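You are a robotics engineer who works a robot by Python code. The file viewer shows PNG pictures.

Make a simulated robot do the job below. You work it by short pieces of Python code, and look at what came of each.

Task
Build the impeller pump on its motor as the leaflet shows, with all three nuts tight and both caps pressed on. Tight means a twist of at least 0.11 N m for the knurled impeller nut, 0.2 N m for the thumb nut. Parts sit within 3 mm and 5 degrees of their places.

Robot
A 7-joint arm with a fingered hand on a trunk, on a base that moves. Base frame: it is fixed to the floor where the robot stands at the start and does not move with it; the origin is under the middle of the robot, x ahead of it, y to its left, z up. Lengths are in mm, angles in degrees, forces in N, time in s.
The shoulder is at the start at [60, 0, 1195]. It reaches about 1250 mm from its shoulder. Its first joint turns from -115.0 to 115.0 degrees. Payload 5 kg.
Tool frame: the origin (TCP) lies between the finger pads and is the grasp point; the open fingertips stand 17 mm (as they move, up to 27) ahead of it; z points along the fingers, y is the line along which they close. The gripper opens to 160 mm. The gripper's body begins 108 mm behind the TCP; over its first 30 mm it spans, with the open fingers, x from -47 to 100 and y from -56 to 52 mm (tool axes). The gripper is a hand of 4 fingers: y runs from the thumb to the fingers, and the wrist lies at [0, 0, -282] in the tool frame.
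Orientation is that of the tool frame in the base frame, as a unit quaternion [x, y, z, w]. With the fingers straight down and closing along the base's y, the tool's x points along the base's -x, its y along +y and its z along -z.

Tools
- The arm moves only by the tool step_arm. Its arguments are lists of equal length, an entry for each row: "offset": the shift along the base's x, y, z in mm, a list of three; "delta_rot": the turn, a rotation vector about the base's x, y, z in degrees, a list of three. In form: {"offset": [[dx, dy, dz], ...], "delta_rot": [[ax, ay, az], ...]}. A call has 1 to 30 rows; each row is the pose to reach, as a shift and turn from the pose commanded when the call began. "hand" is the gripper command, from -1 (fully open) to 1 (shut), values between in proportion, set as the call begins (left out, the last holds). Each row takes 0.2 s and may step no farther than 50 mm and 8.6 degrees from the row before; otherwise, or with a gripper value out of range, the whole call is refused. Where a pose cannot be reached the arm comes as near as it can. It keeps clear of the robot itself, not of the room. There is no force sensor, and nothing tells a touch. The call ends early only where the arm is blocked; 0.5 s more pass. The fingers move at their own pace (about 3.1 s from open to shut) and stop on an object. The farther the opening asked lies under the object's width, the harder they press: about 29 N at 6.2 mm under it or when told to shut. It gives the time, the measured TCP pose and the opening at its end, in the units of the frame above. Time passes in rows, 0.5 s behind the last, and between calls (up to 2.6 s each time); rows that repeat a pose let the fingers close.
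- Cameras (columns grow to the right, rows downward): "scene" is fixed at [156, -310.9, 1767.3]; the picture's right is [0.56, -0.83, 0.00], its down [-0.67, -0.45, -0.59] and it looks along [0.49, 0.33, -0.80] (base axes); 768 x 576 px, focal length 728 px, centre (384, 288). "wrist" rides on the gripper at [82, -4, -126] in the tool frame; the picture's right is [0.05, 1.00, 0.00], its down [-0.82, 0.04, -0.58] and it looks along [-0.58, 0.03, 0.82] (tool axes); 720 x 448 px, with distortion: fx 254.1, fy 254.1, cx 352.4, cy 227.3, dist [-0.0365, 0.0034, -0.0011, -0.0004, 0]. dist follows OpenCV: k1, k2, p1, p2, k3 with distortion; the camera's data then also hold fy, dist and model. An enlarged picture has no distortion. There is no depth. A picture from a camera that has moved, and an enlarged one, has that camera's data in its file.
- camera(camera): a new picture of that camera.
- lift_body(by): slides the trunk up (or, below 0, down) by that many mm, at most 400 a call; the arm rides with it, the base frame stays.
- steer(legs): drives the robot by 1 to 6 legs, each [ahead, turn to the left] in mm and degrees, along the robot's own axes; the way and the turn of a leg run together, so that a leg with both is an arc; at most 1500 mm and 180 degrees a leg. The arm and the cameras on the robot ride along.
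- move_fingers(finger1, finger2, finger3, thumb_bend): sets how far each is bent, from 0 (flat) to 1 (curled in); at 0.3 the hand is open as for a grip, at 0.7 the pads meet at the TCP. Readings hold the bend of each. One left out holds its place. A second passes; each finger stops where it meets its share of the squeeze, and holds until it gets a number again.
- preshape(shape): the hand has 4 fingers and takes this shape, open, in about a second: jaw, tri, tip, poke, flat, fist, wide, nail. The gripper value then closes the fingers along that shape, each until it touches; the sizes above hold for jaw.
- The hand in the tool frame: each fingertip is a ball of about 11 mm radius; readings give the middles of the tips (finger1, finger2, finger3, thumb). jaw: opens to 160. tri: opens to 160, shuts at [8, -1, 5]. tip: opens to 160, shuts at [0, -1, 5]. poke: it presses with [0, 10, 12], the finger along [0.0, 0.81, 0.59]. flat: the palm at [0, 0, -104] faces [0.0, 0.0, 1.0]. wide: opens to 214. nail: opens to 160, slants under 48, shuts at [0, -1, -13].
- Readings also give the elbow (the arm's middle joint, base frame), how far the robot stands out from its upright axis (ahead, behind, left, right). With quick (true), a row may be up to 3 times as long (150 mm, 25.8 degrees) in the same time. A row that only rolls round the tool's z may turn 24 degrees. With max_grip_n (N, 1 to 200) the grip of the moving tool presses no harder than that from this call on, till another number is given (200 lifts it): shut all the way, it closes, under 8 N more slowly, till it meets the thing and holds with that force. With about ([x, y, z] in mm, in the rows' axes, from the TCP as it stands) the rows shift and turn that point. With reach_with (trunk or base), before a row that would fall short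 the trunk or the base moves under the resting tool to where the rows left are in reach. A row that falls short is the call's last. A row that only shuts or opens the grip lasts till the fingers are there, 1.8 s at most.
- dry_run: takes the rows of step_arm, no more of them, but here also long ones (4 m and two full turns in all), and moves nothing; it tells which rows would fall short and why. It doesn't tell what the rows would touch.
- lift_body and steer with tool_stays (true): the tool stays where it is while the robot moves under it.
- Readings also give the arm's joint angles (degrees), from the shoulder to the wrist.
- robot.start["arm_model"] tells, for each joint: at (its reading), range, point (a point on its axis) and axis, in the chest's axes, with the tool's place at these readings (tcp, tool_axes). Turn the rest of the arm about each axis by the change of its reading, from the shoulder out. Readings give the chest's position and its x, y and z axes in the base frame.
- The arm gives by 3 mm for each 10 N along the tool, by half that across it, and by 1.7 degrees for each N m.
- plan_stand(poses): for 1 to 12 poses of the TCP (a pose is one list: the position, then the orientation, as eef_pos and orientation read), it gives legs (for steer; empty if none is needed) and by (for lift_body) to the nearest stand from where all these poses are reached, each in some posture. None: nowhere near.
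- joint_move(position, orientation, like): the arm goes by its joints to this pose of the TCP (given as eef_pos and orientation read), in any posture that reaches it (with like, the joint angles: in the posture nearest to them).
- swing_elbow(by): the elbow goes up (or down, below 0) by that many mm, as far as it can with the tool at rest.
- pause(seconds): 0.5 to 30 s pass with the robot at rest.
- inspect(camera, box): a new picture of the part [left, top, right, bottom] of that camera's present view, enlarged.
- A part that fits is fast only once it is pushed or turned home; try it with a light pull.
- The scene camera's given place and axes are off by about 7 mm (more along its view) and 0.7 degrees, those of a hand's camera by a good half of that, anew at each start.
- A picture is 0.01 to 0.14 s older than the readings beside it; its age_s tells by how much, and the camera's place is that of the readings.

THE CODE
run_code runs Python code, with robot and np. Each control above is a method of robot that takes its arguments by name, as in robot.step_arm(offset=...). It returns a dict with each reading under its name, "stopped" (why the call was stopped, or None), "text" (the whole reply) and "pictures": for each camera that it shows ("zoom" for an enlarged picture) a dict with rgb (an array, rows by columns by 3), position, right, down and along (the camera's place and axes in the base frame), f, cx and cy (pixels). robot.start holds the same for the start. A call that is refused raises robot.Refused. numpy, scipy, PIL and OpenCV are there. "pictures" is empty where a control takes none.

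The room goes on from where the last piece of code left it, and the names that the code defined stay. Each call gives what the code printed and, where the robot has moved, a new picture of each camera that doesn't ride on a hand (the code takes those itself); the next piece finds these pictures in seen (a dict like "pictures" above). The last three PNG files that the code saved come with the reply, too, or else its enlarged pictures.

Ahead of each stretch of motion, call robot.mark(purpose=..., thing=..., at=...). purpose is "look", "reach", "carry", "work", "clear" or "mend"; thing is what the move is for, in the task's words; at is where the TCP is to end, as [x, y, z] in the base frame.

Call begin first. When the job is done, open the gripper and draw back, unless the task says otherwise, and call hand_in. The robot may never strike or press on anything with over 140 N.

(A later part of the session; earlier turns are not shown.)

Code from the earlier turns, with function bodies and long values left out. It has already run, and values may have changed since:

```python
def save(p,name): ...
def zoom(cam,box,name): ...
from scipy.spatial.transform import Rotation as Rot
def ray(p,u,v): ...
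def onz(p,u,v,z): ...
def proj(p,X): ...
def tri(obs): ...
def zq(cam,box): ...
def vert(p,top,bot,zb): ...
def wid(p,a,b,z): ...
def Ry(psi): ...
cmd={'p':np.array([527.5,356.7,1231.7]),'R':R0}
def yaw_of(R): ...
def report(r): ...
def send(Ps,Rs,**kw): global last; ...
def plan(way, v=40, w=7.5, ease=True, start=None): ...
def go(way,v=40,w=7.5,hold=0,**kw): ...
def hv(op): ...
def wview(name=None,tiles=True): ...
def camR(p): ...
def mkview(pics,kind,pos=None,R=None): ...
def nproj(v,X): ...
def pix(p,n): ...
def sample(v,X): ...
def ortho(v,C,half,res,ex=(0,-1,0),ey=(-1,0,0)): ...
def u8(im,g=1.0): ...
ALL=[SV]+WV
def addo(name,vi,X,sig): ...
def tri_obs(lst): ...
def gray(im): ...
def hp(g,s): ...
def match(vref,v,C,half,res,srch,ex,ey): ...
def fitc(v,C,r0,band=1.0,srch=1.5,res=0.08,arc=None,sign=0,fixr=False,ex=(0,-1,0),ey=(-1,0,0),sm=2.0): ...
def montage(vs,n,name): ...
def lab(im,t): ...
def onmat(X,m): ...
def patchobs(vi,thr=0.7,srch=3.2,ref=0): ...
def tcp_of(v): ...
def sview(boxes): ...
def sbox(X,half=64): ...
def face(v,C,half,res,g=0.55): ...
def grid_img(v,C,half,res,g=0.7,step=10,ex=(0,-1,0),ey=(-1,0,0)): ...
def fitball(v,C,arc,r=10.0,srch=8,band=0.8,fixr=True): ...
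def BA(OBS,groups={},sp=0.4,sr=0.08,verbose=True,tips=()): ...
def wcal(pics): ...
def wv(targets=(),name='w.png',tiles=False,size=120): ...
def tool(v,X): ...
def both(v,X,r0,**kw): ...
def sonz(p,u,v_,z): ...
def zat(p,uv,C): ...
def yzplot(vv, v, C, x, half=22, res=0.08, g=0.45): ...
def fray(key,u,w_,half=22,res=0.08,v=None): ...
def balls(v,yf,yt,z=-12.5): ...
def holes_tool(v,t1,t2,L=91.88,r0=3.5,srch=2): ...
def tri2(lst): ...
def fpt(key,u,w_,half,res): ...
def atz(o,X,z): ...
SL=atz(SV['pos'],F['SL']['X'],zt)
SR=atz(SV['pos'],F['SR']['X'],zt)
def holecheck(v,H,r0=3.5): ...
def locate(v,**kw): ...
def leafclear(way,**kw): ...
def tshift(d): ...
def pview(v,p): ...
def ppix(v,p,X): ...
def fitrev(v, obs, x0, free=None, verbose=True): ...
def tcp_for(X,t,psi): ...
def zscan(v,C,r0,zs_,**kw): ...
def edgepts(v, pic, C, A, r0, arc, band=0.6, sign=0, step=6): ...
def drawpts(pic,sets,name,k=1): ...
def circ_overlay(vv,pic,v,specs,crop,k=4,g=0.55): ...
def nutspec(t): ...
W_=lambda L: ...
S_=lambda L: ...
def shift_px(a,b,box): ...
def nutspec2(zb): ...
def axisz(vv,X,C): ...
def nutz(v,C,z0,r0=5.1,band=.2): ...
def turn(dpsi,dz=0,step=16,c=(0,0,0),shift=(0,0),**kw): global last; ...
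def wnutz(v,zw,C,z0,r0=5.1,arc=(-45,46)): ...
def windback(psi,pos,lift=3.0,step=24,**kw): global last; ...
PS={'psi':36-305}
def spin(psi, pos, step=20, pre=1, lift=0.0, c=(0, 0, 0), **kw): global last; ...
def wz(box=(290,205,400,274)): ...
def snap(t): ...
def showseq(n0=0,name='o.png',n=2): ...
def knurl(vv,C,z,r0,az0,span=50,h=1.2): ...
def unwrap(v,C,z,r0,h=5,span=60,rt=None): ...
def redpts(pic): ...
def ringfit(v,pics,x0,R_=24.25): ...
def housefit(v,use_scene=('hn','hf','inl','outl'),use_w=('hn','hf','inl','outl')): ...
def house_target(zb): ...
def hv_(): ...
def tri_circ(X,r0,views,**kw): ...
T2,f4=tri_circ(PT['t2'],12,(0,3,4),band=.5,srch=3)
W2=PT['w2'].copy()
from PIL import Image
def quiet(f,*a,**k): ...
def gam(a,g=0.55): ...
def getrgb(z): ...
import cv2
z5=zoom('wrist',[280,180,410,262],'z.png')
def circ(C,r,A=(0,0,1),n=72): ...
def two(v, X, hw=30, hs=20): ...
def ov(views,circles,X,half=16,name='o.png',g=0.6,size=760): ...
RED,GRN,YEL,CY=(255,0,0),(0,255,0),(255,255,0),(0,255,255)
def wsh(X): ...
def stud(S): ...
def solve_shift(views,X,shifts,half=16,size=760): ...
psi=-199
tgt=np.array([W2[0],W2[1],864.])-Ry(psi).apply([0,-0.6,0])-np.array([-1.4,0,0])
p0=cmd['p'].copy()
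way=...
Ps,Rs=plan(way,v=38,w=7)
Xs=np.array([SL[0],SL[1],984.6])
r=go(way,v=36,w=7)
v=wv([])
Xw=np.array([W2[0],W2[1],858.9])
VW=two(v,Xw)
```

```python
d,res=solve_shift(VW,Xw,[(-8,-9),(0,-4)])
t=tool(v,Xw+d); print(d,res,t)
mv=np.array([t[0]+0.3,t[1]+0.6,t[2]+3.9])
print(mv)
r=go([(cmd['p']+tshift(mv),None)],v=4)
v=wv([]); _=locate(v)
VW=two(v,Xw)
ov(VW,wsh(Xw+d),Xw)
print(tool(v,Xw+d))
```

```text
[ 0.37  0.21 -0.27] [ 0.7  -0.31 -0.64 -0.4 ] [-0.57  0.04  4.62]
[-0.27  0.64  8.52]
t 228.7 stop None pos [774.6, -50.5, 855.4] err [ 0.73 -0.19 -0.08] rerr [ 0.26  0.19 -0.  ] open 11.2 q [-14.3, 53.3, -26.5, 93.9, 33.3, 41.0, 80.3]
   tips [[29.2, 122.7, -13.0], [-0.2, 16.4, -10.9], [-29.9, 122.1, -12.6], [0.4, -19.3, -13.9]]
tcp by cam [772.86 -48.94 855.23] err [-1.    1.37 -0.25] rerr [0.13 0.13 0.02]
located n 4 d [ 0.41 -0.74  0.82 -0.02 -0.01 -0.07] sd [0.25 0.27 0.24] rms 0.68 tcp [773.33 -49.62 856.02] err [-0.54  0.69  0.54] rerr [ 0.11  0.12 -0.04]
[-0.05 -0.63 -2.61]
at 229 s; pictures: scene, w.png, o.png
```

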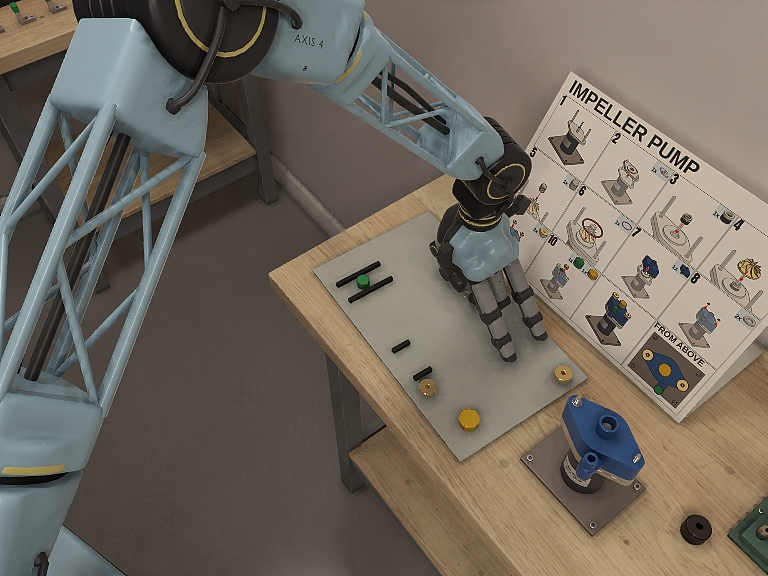

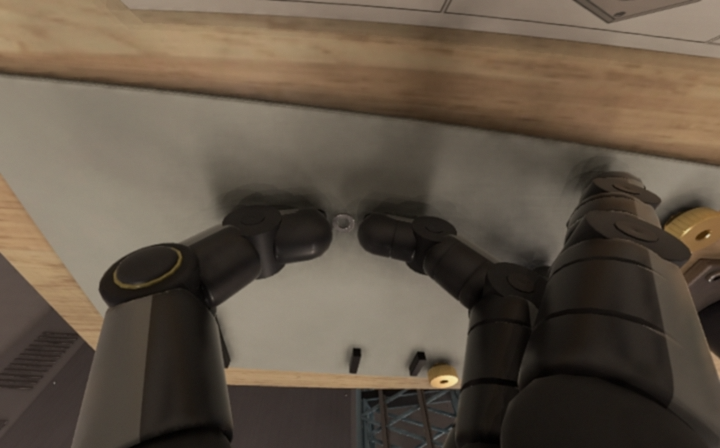

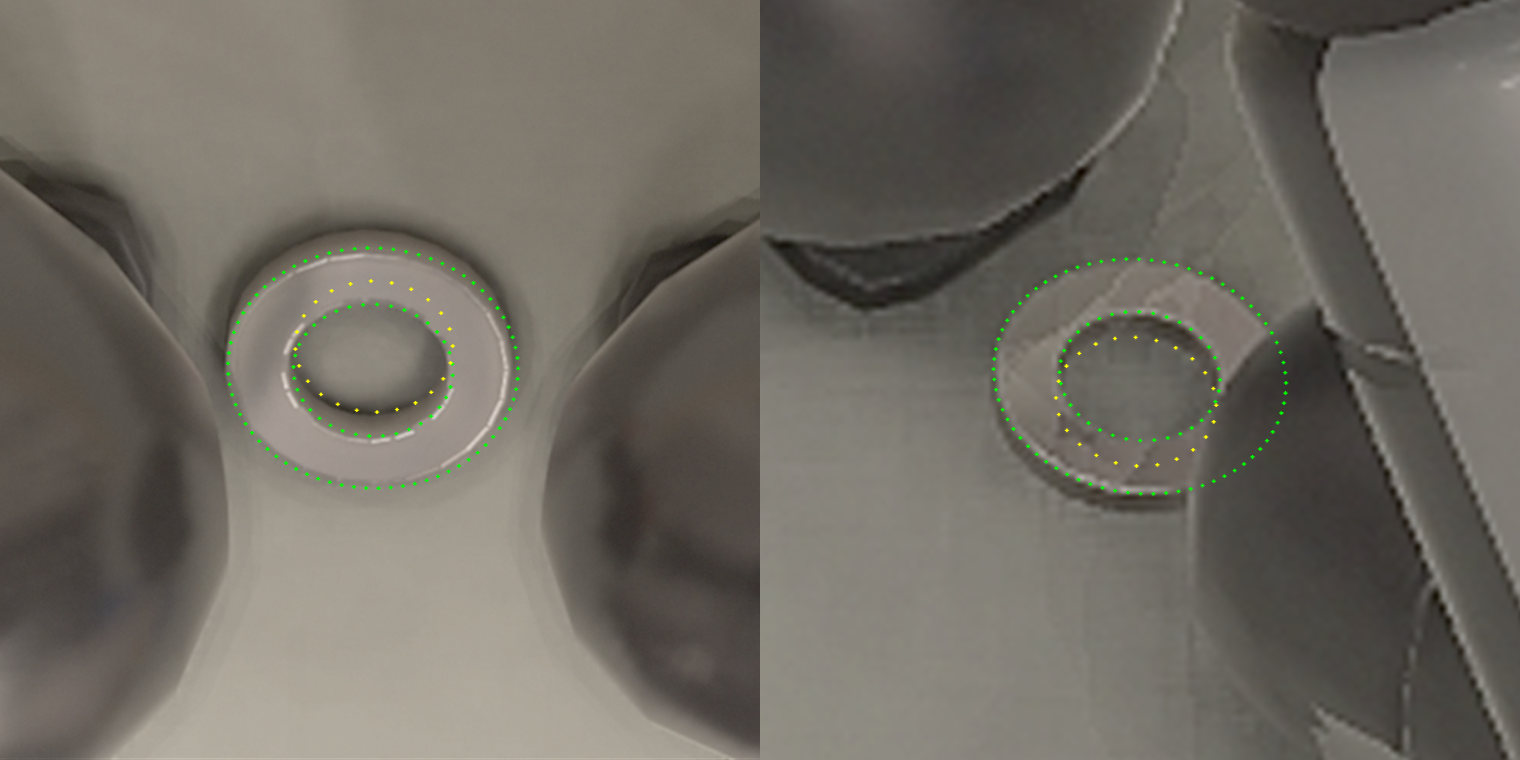

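```python
r=go([(cmd['p'],None)],hold=3,hand=1,max_grip_n=5)
z3=zoom('wrist',[280,180,410,262],'z3.png')
if 1.5<r['opening']<5:
    robot.mark(purpose='carry',thing='washer',at=[590,-363,1000])
    p0=cmd['p'].copy()
    r=send([p0+np.array([0,0,d]) for d in (4,10,18,26,34)],[cmd['R']]*5)
    z4=zoom('wrist',[280,180,410,262],'z.png')
    ims=[cv2.resize(gam(z['rgb'][160:330,260:450]),None,fx=3,fy=3,interpolation=cv2.INTER_CUBIC) for z in (z5,z3,z4)]
    Image.fromarray(np.hstack(ims)).save('c.png')
```

```text
t 230.7 stop None pos [773.7, -51.2, 857.6] err [-0.17 -0.89  2.12] rerr [-0.87  0.38 -0.  ] open 2.8 q [-15.2, 53.4, -27.4, 93.9, 32.5, 41.2, 81.2]
   tips [[29.7, 112.1, -4.4], [0.2, 10.4, -11.3], [-30.2, 111.7, -4.4], [0.0, -16.1, -14.2]]
t 232.2 stop None pos [771.9, -49.8, 888.7] err [-1.97  0.51 -0.78] rerr [-0.02 -0.11 -0.  ] open 2.8 q [-15.4, 50.3, -27.9, 94.9, 32.0, 42.8, 81.2]
   tips [[30.0, 100.9, 2.2], [0.2, 10.4, -11.3], [-30.0, 100.5, 2.5], [0.0, -16.1, -14.2]]
at 232 s; pictures: scene, z3.png, z.png, c.png
```

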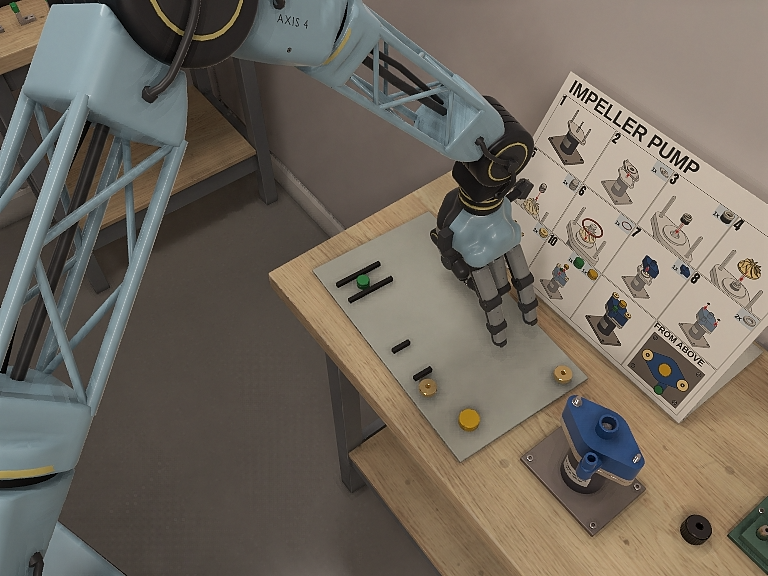

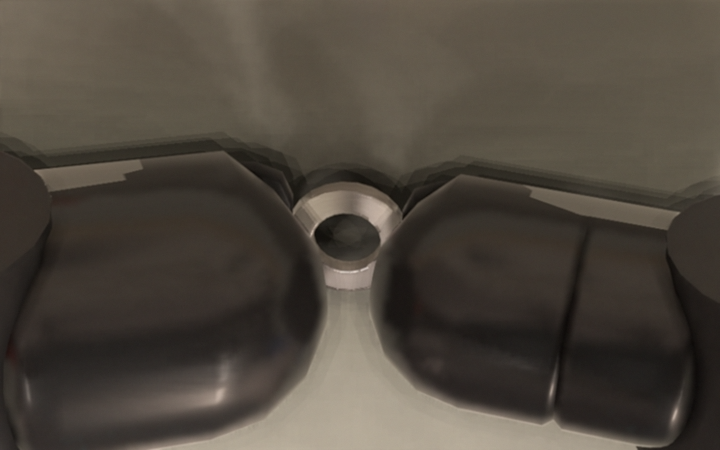

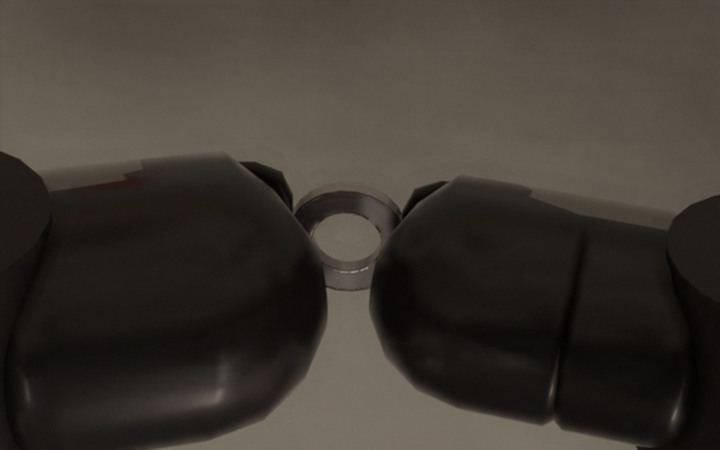

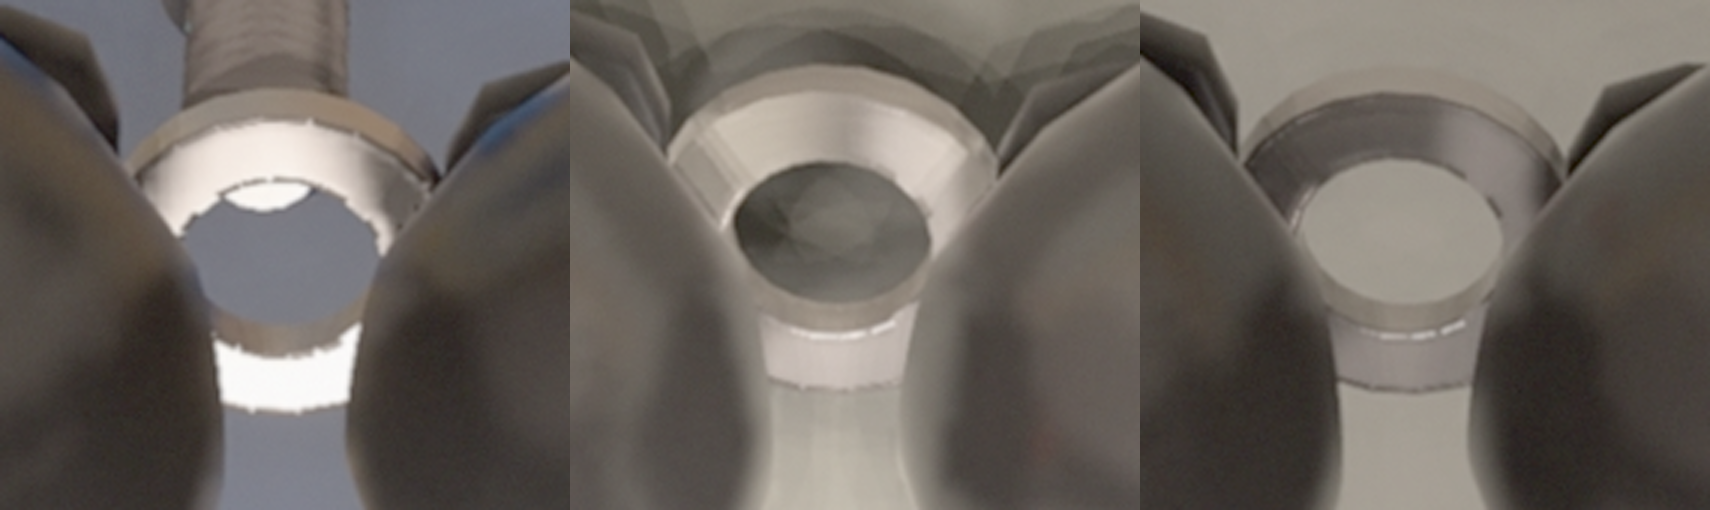

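```python
tW=np.array([0.2,-1.55,-3.2])
psi=-155
E2=np.array([-1.3,0.2,0])
tgt=SR-Ry(psi).apply([tW[0],tW[1],0])-E2+np.array([0,0,4.0])
robot.mark(purpose='carry',thing='washer',at=[float(x) for x in tgt])
way=[(np.array([750,-75,960.]),Ry(-194)),(np.array([690,-160,1030.]),Ry(-180)),(tgt+np.array([8,25,30]),Ry(-157)),(tgt+np.array([0,0,12]),Ry(psi)),(tgt,Ry(psi))]
print(leafclear(way))
r=go(way,v=32,w=7)
PS['psi']=psi
v=wv([]); _=locate(v)
Xw=v['P']+v['T'].apply(tW)
VW=two(v,Xw)
ov(VW,wsh(Xw)+stud(SR),Xw-[0,0,6])
print(Xw,Xw-SR)
```

```text
44.8
t 236.0 stop None pos [590.7, -364.1, 999.7] err [-0.55  0.23 -0.04] rerr [0.   0.   0.07] open 2.8 q [16.0, 34.2, -24.0, 105.7, 19.1, 44.0, 14.8]
   tips [[30.0, 100.9, 2.2], [0.2, 10.4, -11.3], [-30.0, 100.5, 2.5], [0.0, -16.1, -14.2]]
tcp by cam [ 590.31 -363.5  1001.4 ] err [-0.94  0.83  1.66] rerr [-0.08  0.04 -0.12]
located n 10 d [-1.11  0.12 -0.76 -0.    0.04  0.1 ] sd [0.49 0.47 0.27] rms 0.68 tcp [ 589.16 -363.5  1000.69] err [-2.09  0.83  0.95] rerr [-0.08  0.08 -0.02]
[ 588.69 -362.01 1003.89] [-0.79  0.63  8.15]
at 236 s; pictures: scene, w.png, o.png
```

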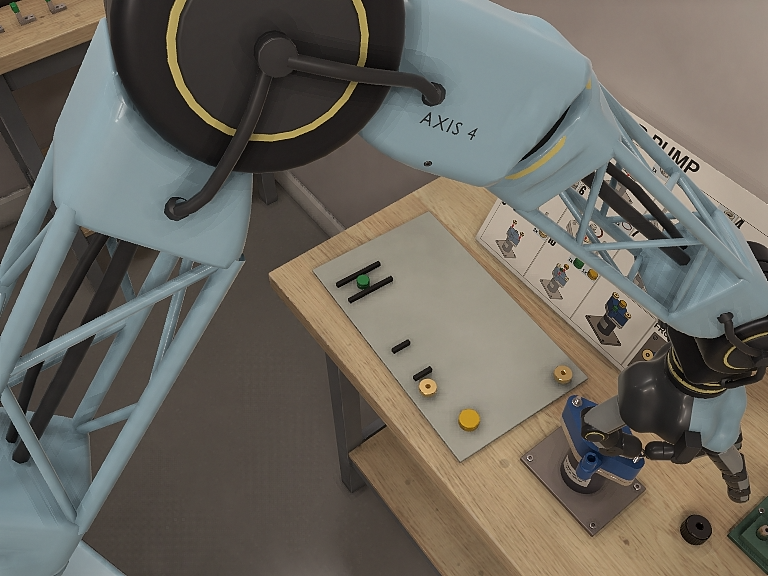

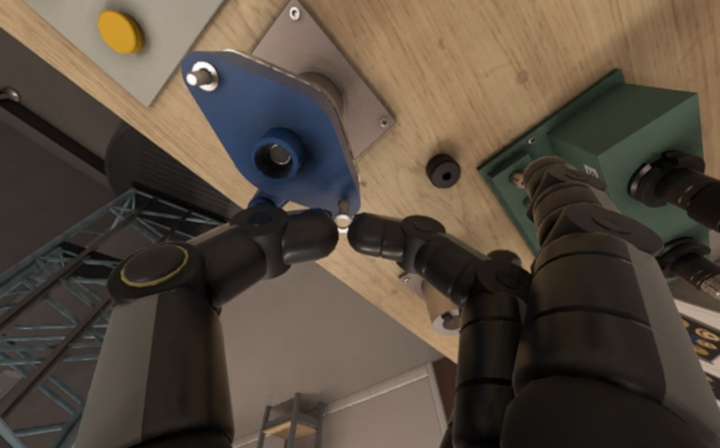

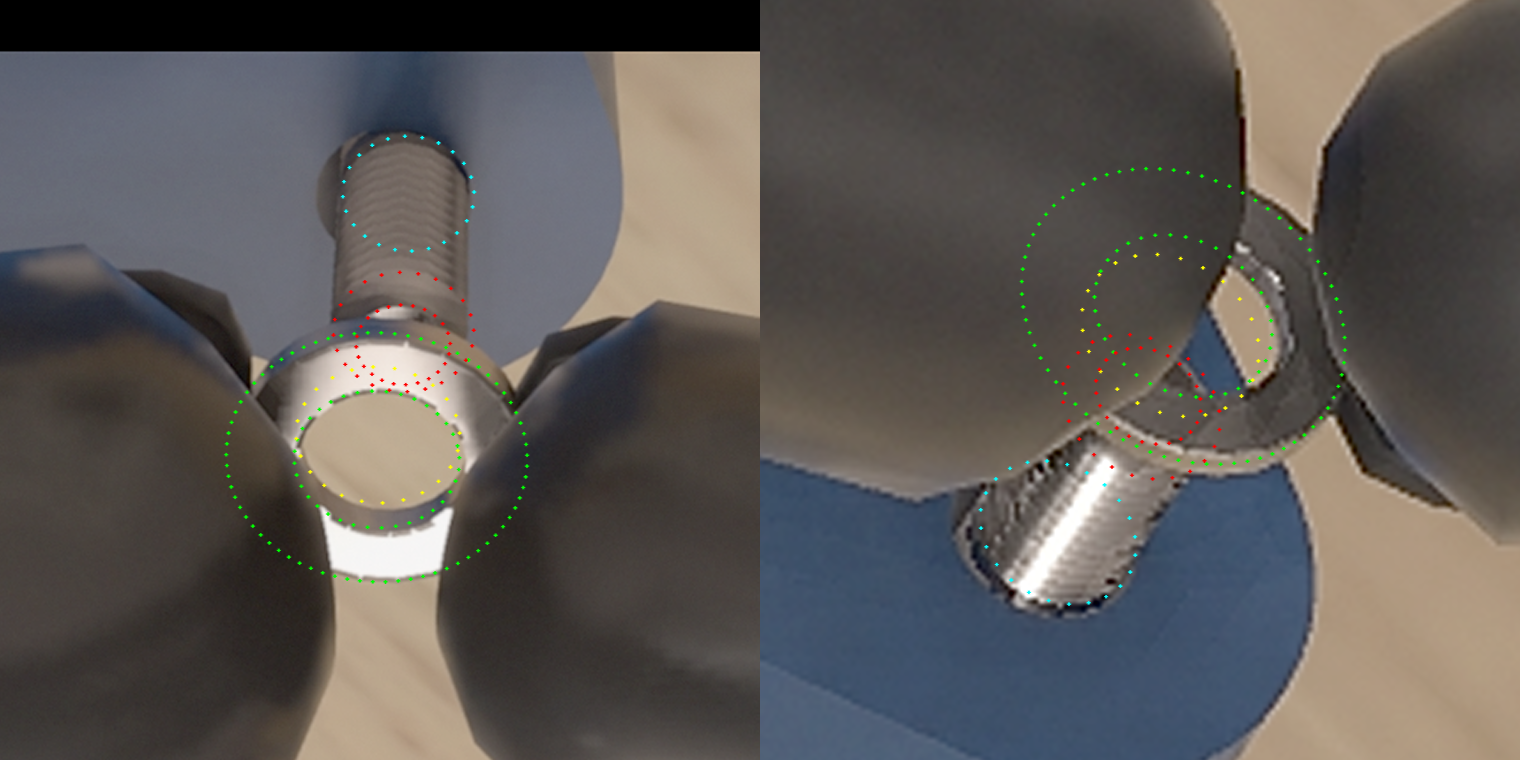

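```python
d,res=solve_shift(VW,Xw,[(5,2),(5,-3)]); print(d,res)
tW=tool(v,Xw+d); print(tW)
e=Xw+d-SR
VSR1=wv([],tiles=True); _=quiet(locate,VSR1)
r=go([(cmd['p']+np.array([-e[0],-e[1],-(e[2]-3.6)]),None)],v=3)
v=wv([]); _=locate(v)
Xw=v['P']+v['T'].apply(tW)
VW=two(v,Xw)
ov(VW,wsh(Xw)+stud(SR),Xw-[0,0,5])
print(Xw,Xw-SR)
```

```text
[ 0.12 -0.13  0.19] [-0.95 -0.34  0.85  0.2 ]
[ 0.26 -1.38 -3.39]
tcp by cam [ 590.31 -363.5  1001.4 ] err [-0.94  0.83  1.66] rerr [-0.08  0.04 -0.12]
t 236.8 stop None pos [591.5, -364.2, 994.7] err [-0.41  0.62 -0.3 ] rerr [-0.11 -0.02 -0.18] open 2.8 q [16.2, 34.7, -23.8, 105.7, 19.4, 43.4, 14.6]
   tips [[30.0, 100.9, 2.2], [0.2, 10.4, -11.3], [-30.0, 100.5, 2.5], [0.0, -16.1, -14.2]]
tcp by cam [ 591.2  -365.47  995.1 ] err [-0.72 -0.64  0.1 ] rerr [-0.12 -0.14  0.01]
located n 10 d [-1.42  0.69 -0.27  0.01  0.05 -0.02] sd [0.48 0.46 0.26] rms 0.50 tcp [ 589.66 -364.73  994.89] err [-2.26  0.09 -0.12] rerr [-0.11 -0.09 -0.01]
[ 589.3  -363.37  998.28] [-0.18 -0.73  2.53]
at 237 s; pictures: scene, w.png, o.png
```

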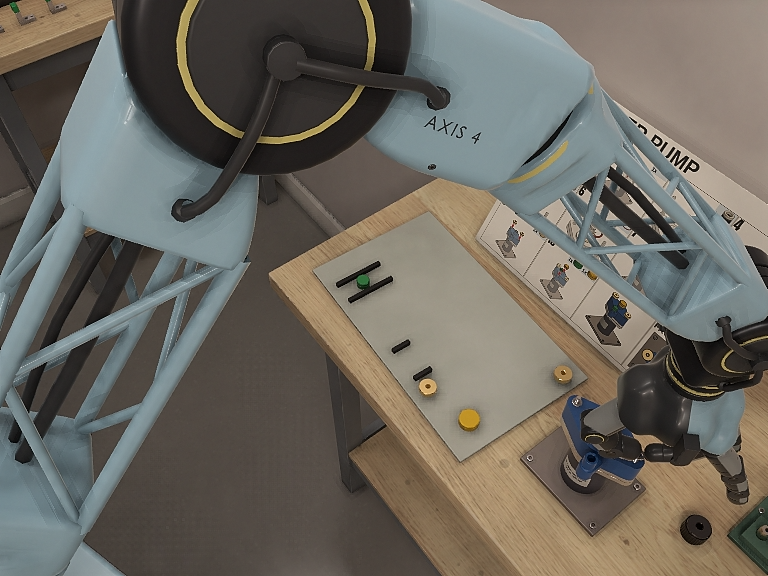

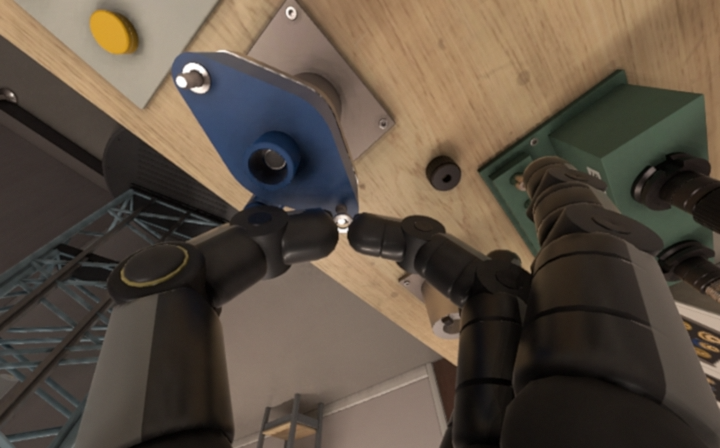

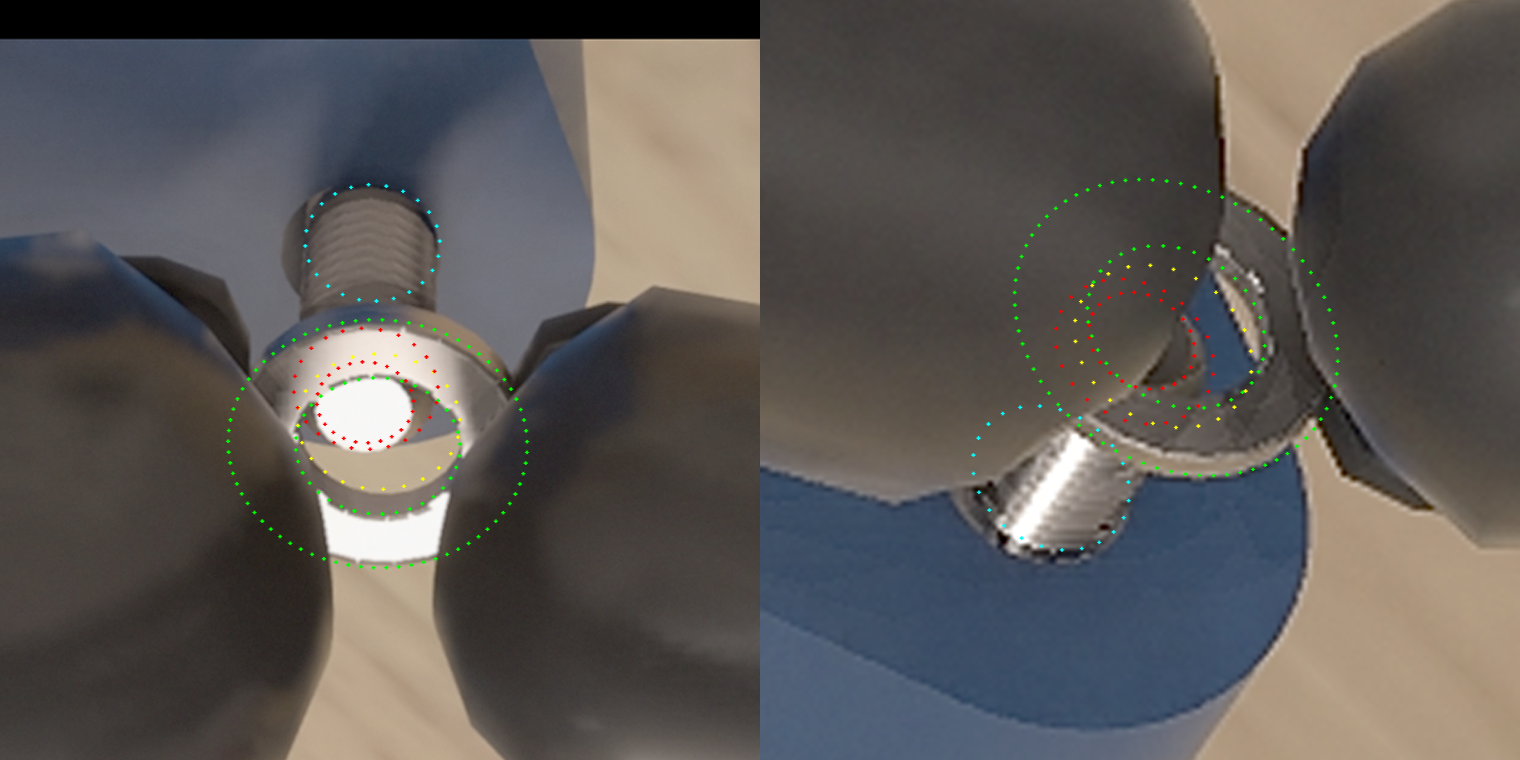

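```python
p0=cmd['p'].copy()
r=send([p0+[0.1,0.6,-0.8],p0+[0.1,0.6,-2.2],p0+[0.1,0.6,-3.6],p0+[0.1,0.6,-4.9]],[cmd['R']]*4)
v=wv([]); _=locate(v)
Xw=v['P']+v['T'].apply(tW)
VW=two(v,Xw)
ov(VW,wsh(Xw)+stud(SR),Xw-[0,0,3])
print(Xw,Xw-SR)
```

```text
t 238.0 stop None pos [591.2, -363.2, 989.2] err [-0.81  1.02 -0.9 ] rerr [-0.11 -0.02 -0.18] open 2.8 q [16.3, 35.0, -23.6, 106.0, 19.6, 42.8, 14.5]
   tips [[30.0, 100.9, 2.2], [0.2, 10.4, -11.3], [-30.0, 100.5, 2.5], [0.0, -16.1, -14.2]]
tcp by cam [ 590.5  -363.93  990.14] err [-1.51  0.29  0.03] rerr [-0.27 -0.11 -0.03]
located n 10 d [-1.32  0.63 -0.41  0.04  0.04  0.03] sd [0.47 0.45 0.25] rms 0.52 tcp [ 589.1  -363.24  989.75] err [-2.91  0.99 -0.35] rerr [-0.22 -0.07 -0.  ]
[ 588.75 -361.87  993.14] [-0.73  0.77 -2.6 ]
at 238 s; pictures: scene, w.png, o.png
```

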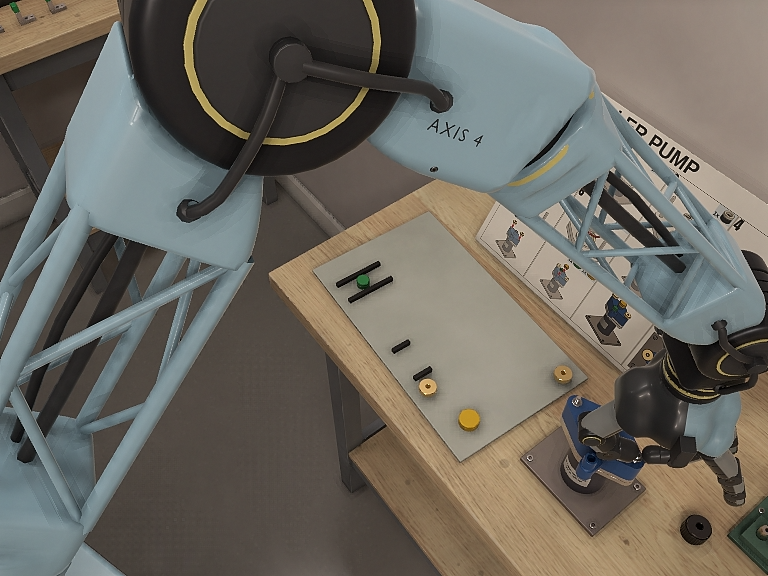

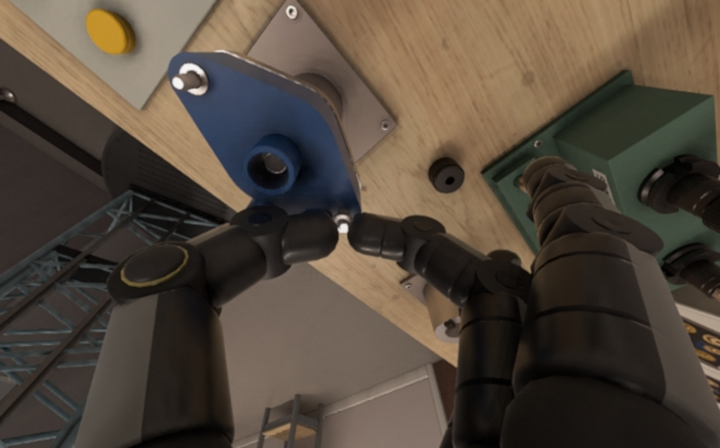

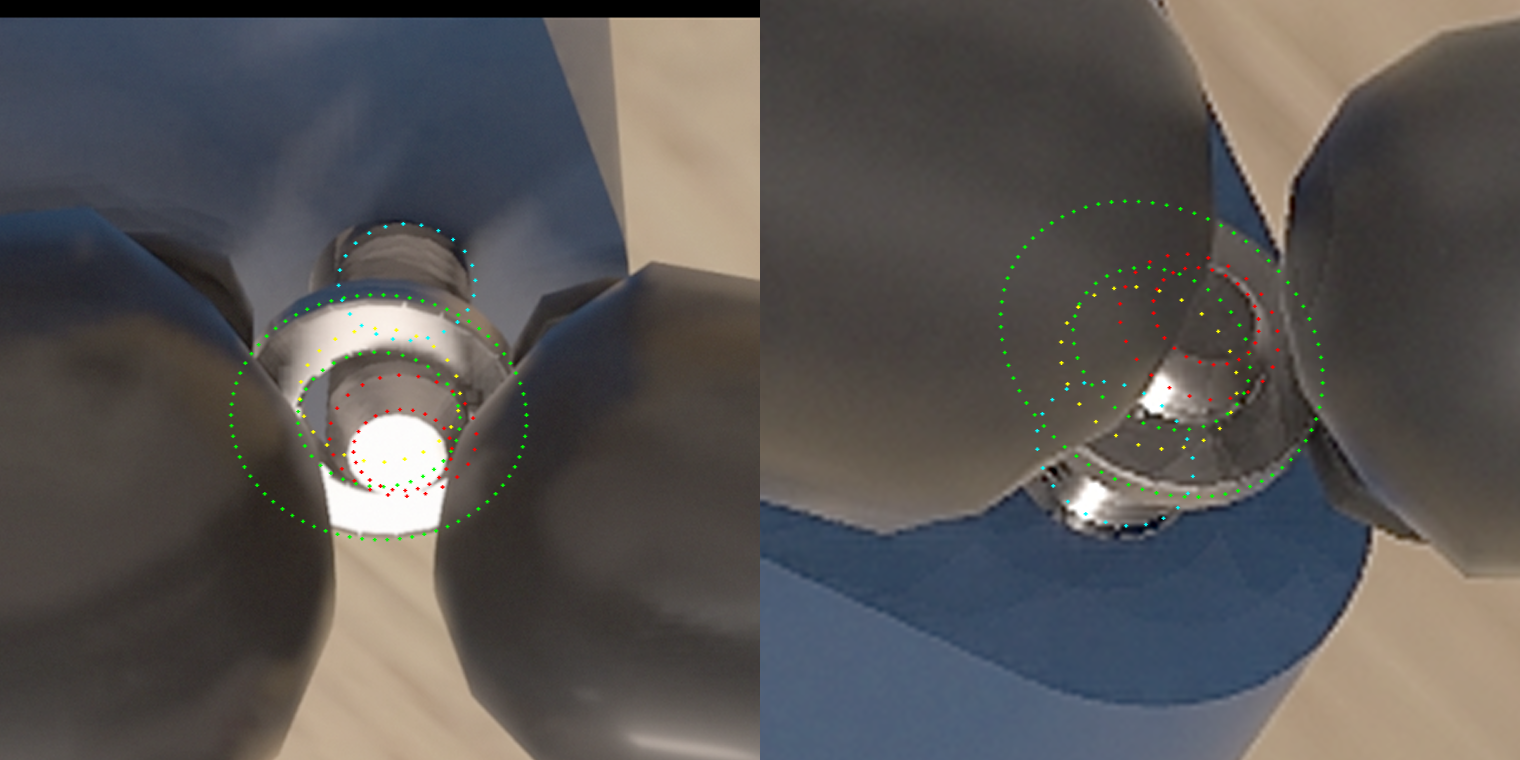

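```python
robot.mark(purpose='clear',thing='washer',at=[float(x) for x in cmd['p']])
p0=cmd['p'].copy()
r=send([p0,p0],[cmd['R']]*2,hand=hv(14))
VW=two(v,Xw)
Xs=np.array([SR[0],SR[1],984.6])
ov(VW,wsh(Xs)+stud(SR),Xw-[0,0,3])
a=zq('scene',[398,362,462,410]); b=zq('scene',[532,350,596,398]); c=zq('scene',[490,205,570,265]); d_=zq('scene',[530,245,610,305])
Image.fromarray(np.vstack([np.hstack([gam(a['rgb'],.8),gam(b['rgb'],.8)]),np.hstack([c['rgb'],d_['rgb']])])).save('c.png')
```

```text
t 239.6 stop None pos [591.1, -363.1, 989.2] err [-0.91  1.12 -0.9 ] rerr [-0.11 -0.02 -0.18] open 13.6 q [16.3, 35.0, -23.6, 106.0, 19.6, 42.8, 14.5]
   tips [[30.1, 124.2, -13.4], [-0.4, 18.3, -10.7], [-29.8, 124.3, -14.2], [-0.6, -20.2, -14.1]]
at 240 s; pictures: scene, o.png, c.png
```

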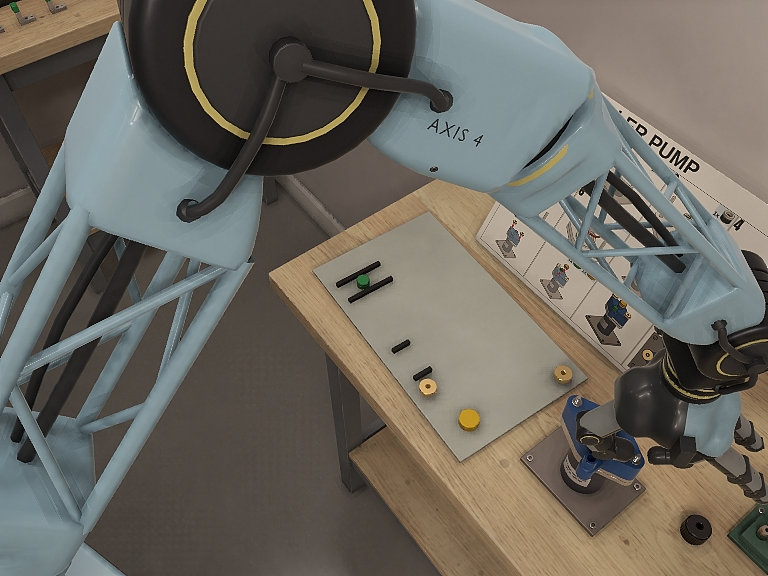

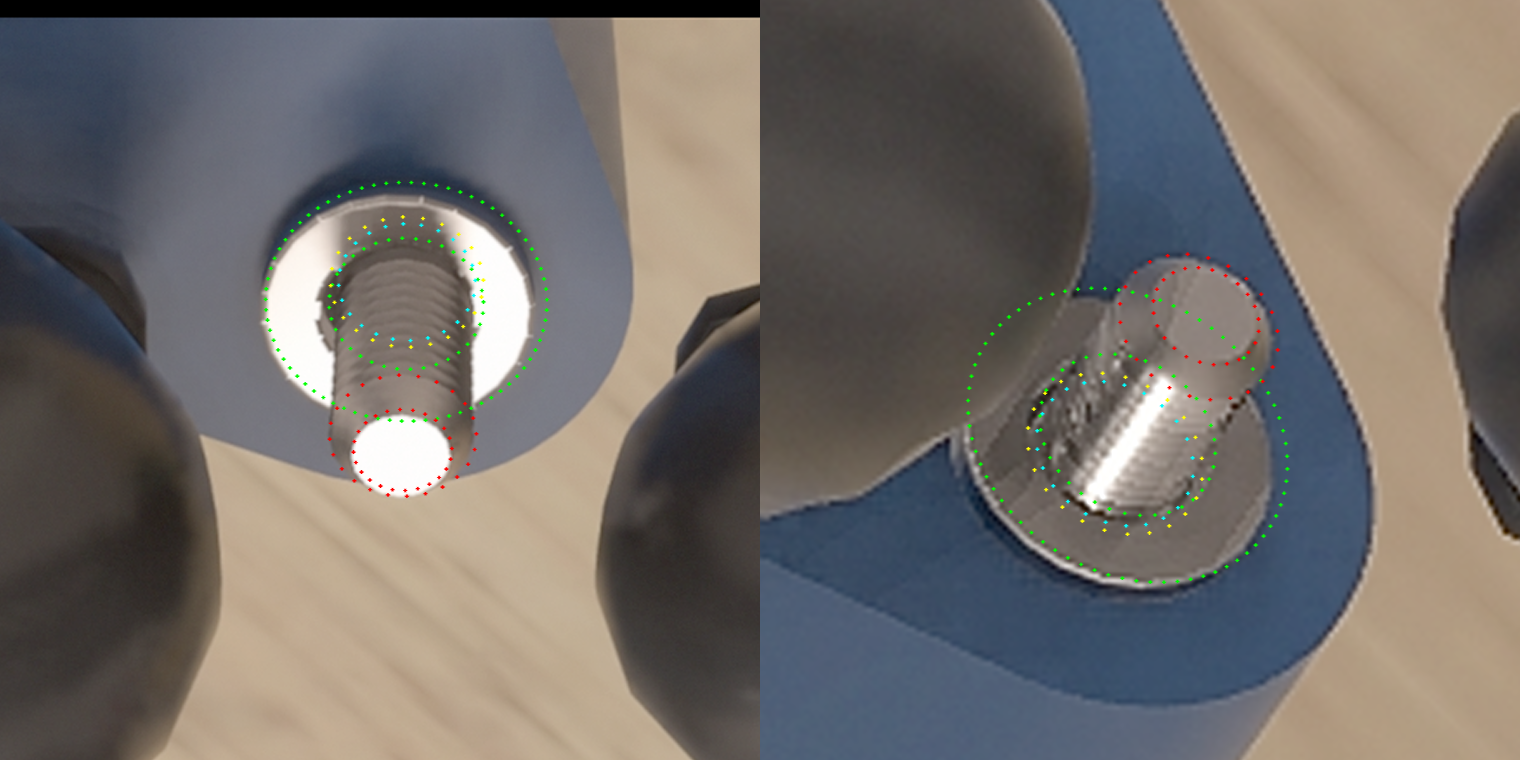

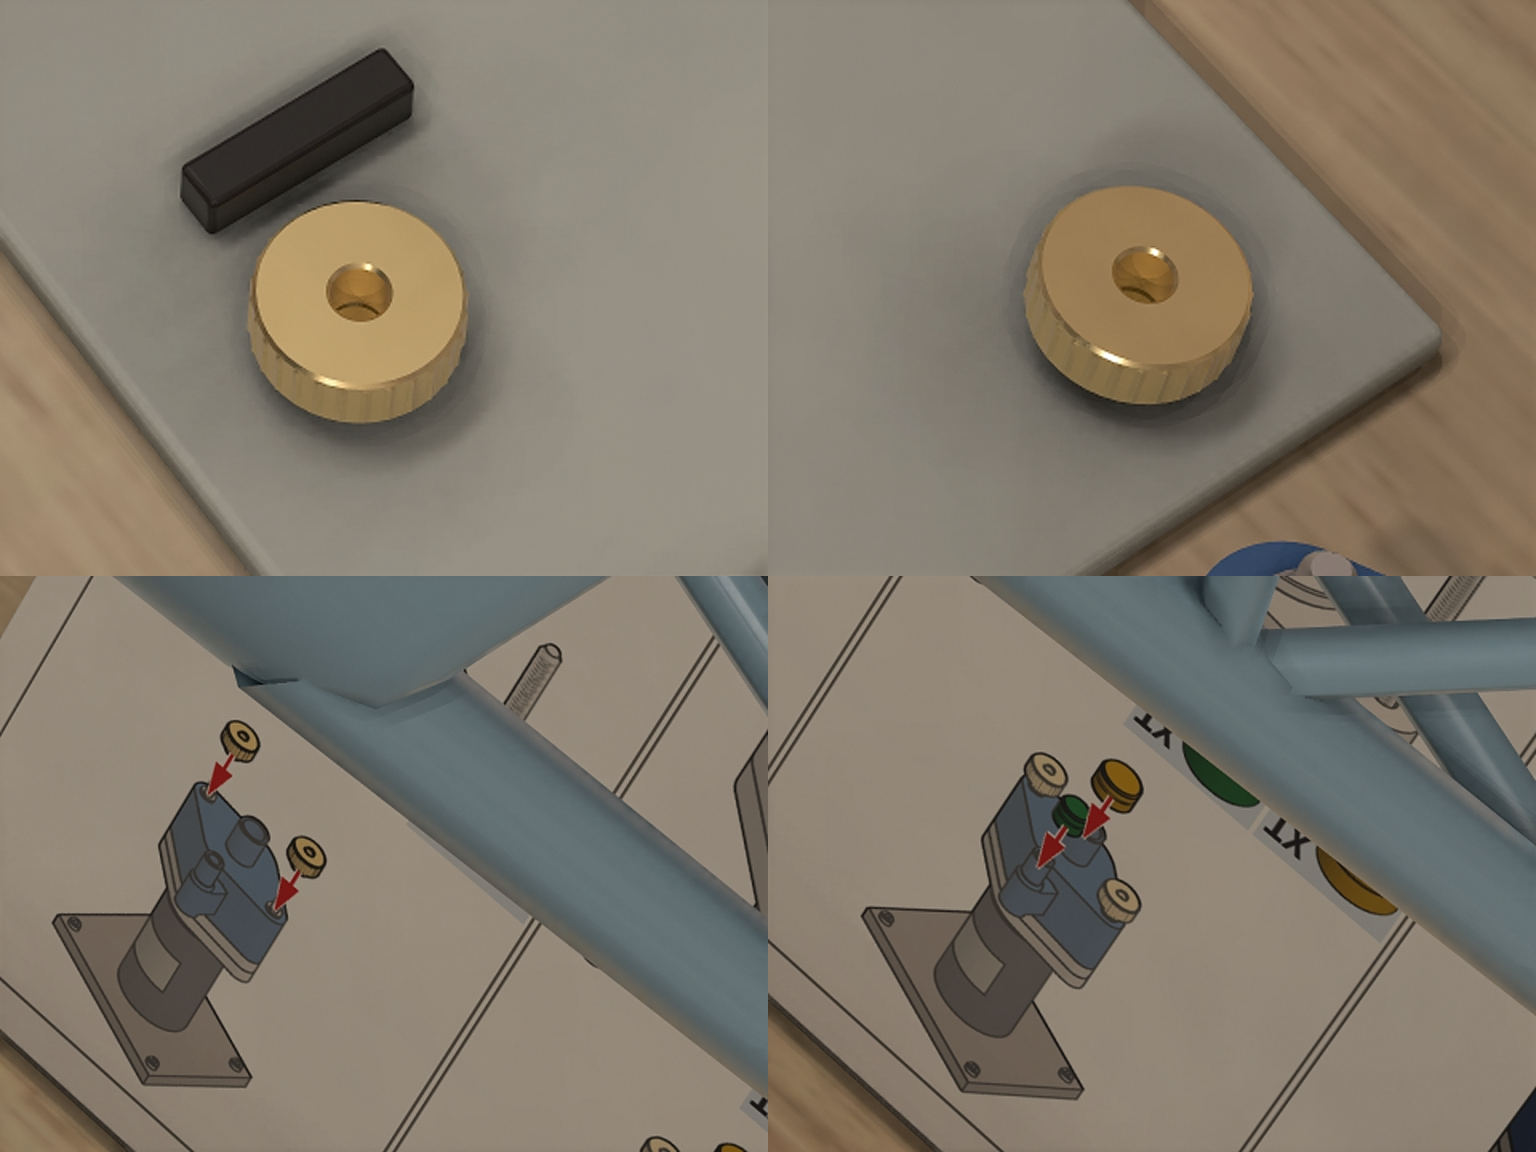

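```python
vR=wv([],tiles=True); _=quiet(locate,vR)
# top view at table height and at the height of the spare fingers
a=grid_img(vR,np.array([590,-480,851.]),250,0.7,step=50)
print(type(a),np.shape(a))
Image.fromarray(a).save('c.png')
print(len(ALL),[np.round(x['pos']) for x in ALL])
```

```text
tcp by cam [ 590.38 -363.79  990.04] err [-1.63  0.43 -0.06] rerr [-0.25 -0.1  -0.03]
<class 'numpy.ndarray'> (715, 715, 3)
5 [array([ 150., -315., 1765.]), array([ 451.,  356., 1348.]), array([ 555.,  218., 1245.]), array([ 645.,  123., 1135.]), array([ 691.,   70., 1047.])]
at 240 s; pictures: w.png, c.png
```

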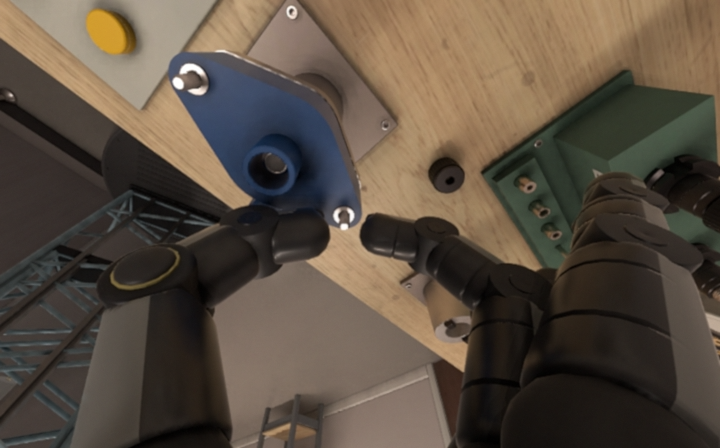

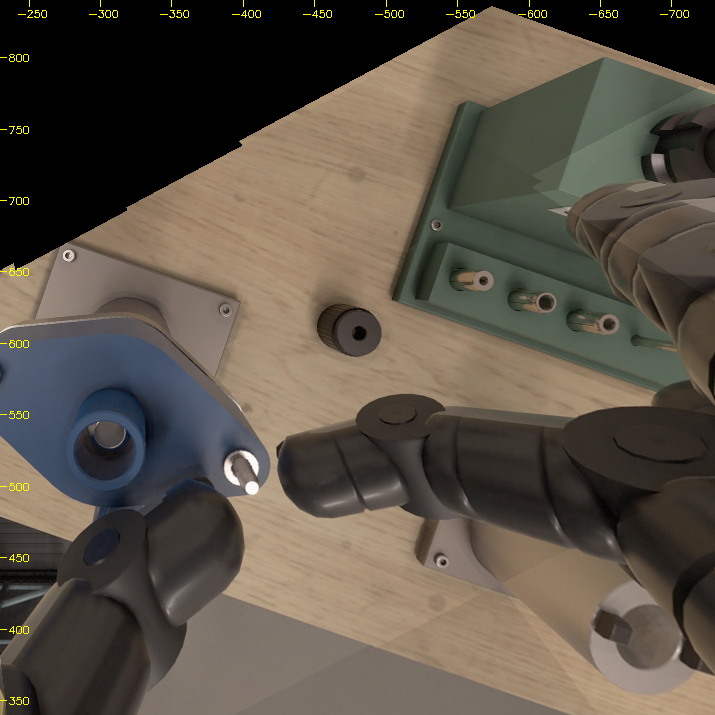

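```python
INL_=np.array([604.1,-318.9,1002.3]); OUT_=np.array([557.4,-319.7,994.4]); AX=np.array([604.78,-319.28])
def seg(a,b,ra,rb,n=6): return [np.r_[np.array(a)*(1-t)+np.array(b)*t,ra*(1-t)+rb*t] for t in np.linspace(0,1,n)]
def hspheres(op,grip=False):
    h=op/2
    S=seg((0,h+11,-11),(0,h+35,-20.5),11,12)+seg((0,h+35,-20.5),(0,78,-62),12,14)+seg((0,78,-62),(0,45,-112),14,14)
    S+=seg((0,-h-13,-14),(0,-h-38,-23),13,14.5)+seg((0,-h-38,-23),(0,-80,-58),14.5,17)+seg((0,-80,-58),(0,-45,-112),17,17)
    for sx in(-30,30):
        tip=(sx,97,5) if grip else (sx,123,-13)
        mid=(sx,88,-55) if grip else (sx,85,-62)
        S+=seg(tip,mid,11,14)+seg(mid,(sx,45,-112),14,14)
    for x in(-32,0,30,60,85):
        for y in(-40,0,40): S.append(np.array([x,y if x<50 else y*0.4,-124,17]))
    return np.array(S)
def dcyl(P,c,r,zt,zb=851):
    dr=np.hypot(P[:,0]-c[0],P[:,1]-c[1])-r; dz=np.maximum(P[:,2]-zt,zb-P[:,2])
    return np.where((dr>0)&(dz>0),np.hypot(dr,dz),np.maximum(dr,dz))
OBST={'inlet':(INL_,11.75,1002.3),'outlet':(OUT_,7.75,994.4),'outboss':(OUT_,13,975),'SL':(SL,3,995.8),'SR':(SR,3,995.8),'motor':(AX,24,960)}
for i,t in enumerate(np.linspace(-1,1,9)):
    OBST['h%d'%i]=(AX+t*(SL[:2]-AX),36-abs(t)*23.5,982.8,945)
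def pclear(Ps,Rs,op,grip=False,skip=(),sub=4):
    S=hspheres(op,grip); best=(1e9,)
    Ps=[cmd['p']]+list(Ps); Rs=[cmd['R']]+list(Rs)
    for i in range(1,len(Ps)):
        dR=(Rs[i]*Rs[i-1].inv()).as_rotvec()
        for t in np.linspace(0,1,sub+1)[1:]:
            p=Ps[i-1]*(1-t)+Ps[i]*t+np.array([-2,0.3,0]); R=Rot.from_rotvec(dR*t)*Rs[i-1]
            X=p+R.apply(S[:,:3])
            for k,o in OBST.items():
                if k in skip: continue
                d=dcyl(X,*o)-S[:,3]; j=d.argmin()
                if d[j]<best[0]: best=(round(float(d[j]),1),k,i,S[j,:3].round().tolist())
    return best
psi=-22
tgt=np.array([T2[0],T2[1],877.5])-Ry(psi).apply([0,-0.8,0])-np.array([-1.2,0.3,0])
p0=cmd['p'].copy()
way=[(p0+[0,0,12],None),(p0+[4,5,32],Ry(-145)),(np.array([645,-295,1030.]),Ry(-75)),(np.array([705,-243,995.]),Ry(-29)),(tgt+[0,0,62],Ry(psi)),(tgt+[0,0,14],Ry(psi)),(tgt,Ry(psi))]
Ps,Rs=plan(way,v=36,w=8)
print(len(Ps),leafclear(way),pclear(Ps,Rs,25),pclear(Ps,Rs,25,skip=('SR','outlet','h0','h1','inlet')))
print(np.c_[np.round(Ps),[round(yaw_of(R)) for R in Rs]])
```

```text
22 30.4 (6.5, 'outlet', 1, [0.0, -40.0, -19.0]) (11.3, 'h2', 1, [0.0, -26.0, -14.0])
[[ 592. -364. 1002. -155.]
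 [ 594. -361. 1014. -149.]
 [ 598. -356. 1022. -142.]
 [ 604. -349. 1023. -134.]
 [ 609. -342. 1024. -126.]
 [ 615. -335. 1025. -118.]
 [ 620. -328. 1026. -111.]
 [ 625. -321. 1027. -103.]
 [ 631. -314. 1028.  -95.]
 [ 636. -307. 1029.  -88.]
 [ 642. -300. 1029.  -80.]
 [ 649. -292. 1028.  -72.]
 [ 659. -283. 1022.  -65.]
 [ 669. -274. 1016.  -57.]
 [ 679. -266. 1010.  -49.]
 [ 689. -257. 1004.  -41.]
 [ 699. -248.  999.  -34.]
 [ 709. -241.  983.  -27.]
 [ 718. -236.  950.  -23.]
 [ 721. -234.  916.  -22.]
 [ 721. -234.  890.  -22.]
 [ 721. -234.  878.  -22.]]
at 240 s; pictures: none, as the robot has not moved
```

```python
robot.mark(purpose='reach',thing='thumb nut',at=[float(x) for x in tgt])
r=go(way,v=36,w=8,hand=hv(25))
PS['psi']=psi
v=wv([]); _=locate(v)
Xn=np.array([T2[0],T2[1],870.7])
def tnut(X,A=(0,0,1)):
    A=np.array(A,float);A/=np.linalg.norm(A)
    return [(circ(X,11.6,A,n=90),GRN),(circ(X,3.6,A,n=36),GRN),(circ(X-9*A,12.2,A,n=60),YEL)]
VW=two(v,Xn,hw=44)
ov(VW,tnut(Xn),Xn-[0,0,3],half=24)
print(tool(v,Xn))
```

```text
t 244.5 stop None pos [720.9, -233.6, 878.0] err [-0.47  0.84  0.5 ] rerr [ 0.    0.   -0.01] open 22.1 q [24.5, 47.0, 6.9, 97.0, -8.4, 36.4, -81.0]
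   tips [[29.4, 124.1, -15.3], [-0.2, 21.8, -10.8], [-30.0, 125.0, -14.9], [0.2, -23.9, -14.6]]
tcp by cam [ 721.23 -233.58  877.14] err [-0.13  0.85 -0.36] rerr [ 0.14 -0.23  0.02]
located n 10 d [-0.65 -0.11  0.91 -0.09  0.04  0.  ] sd [0.25 0.26 0.27] rms 1.08 tcp [ 720.49 -233.9   878.04] err [-0.87  0.54  0.54] rerr [ 0.04 -0.19  0.02]
[ 0.24 -1.16  7.34]
at 245 s; pictures: scene, w.png, o.png
```

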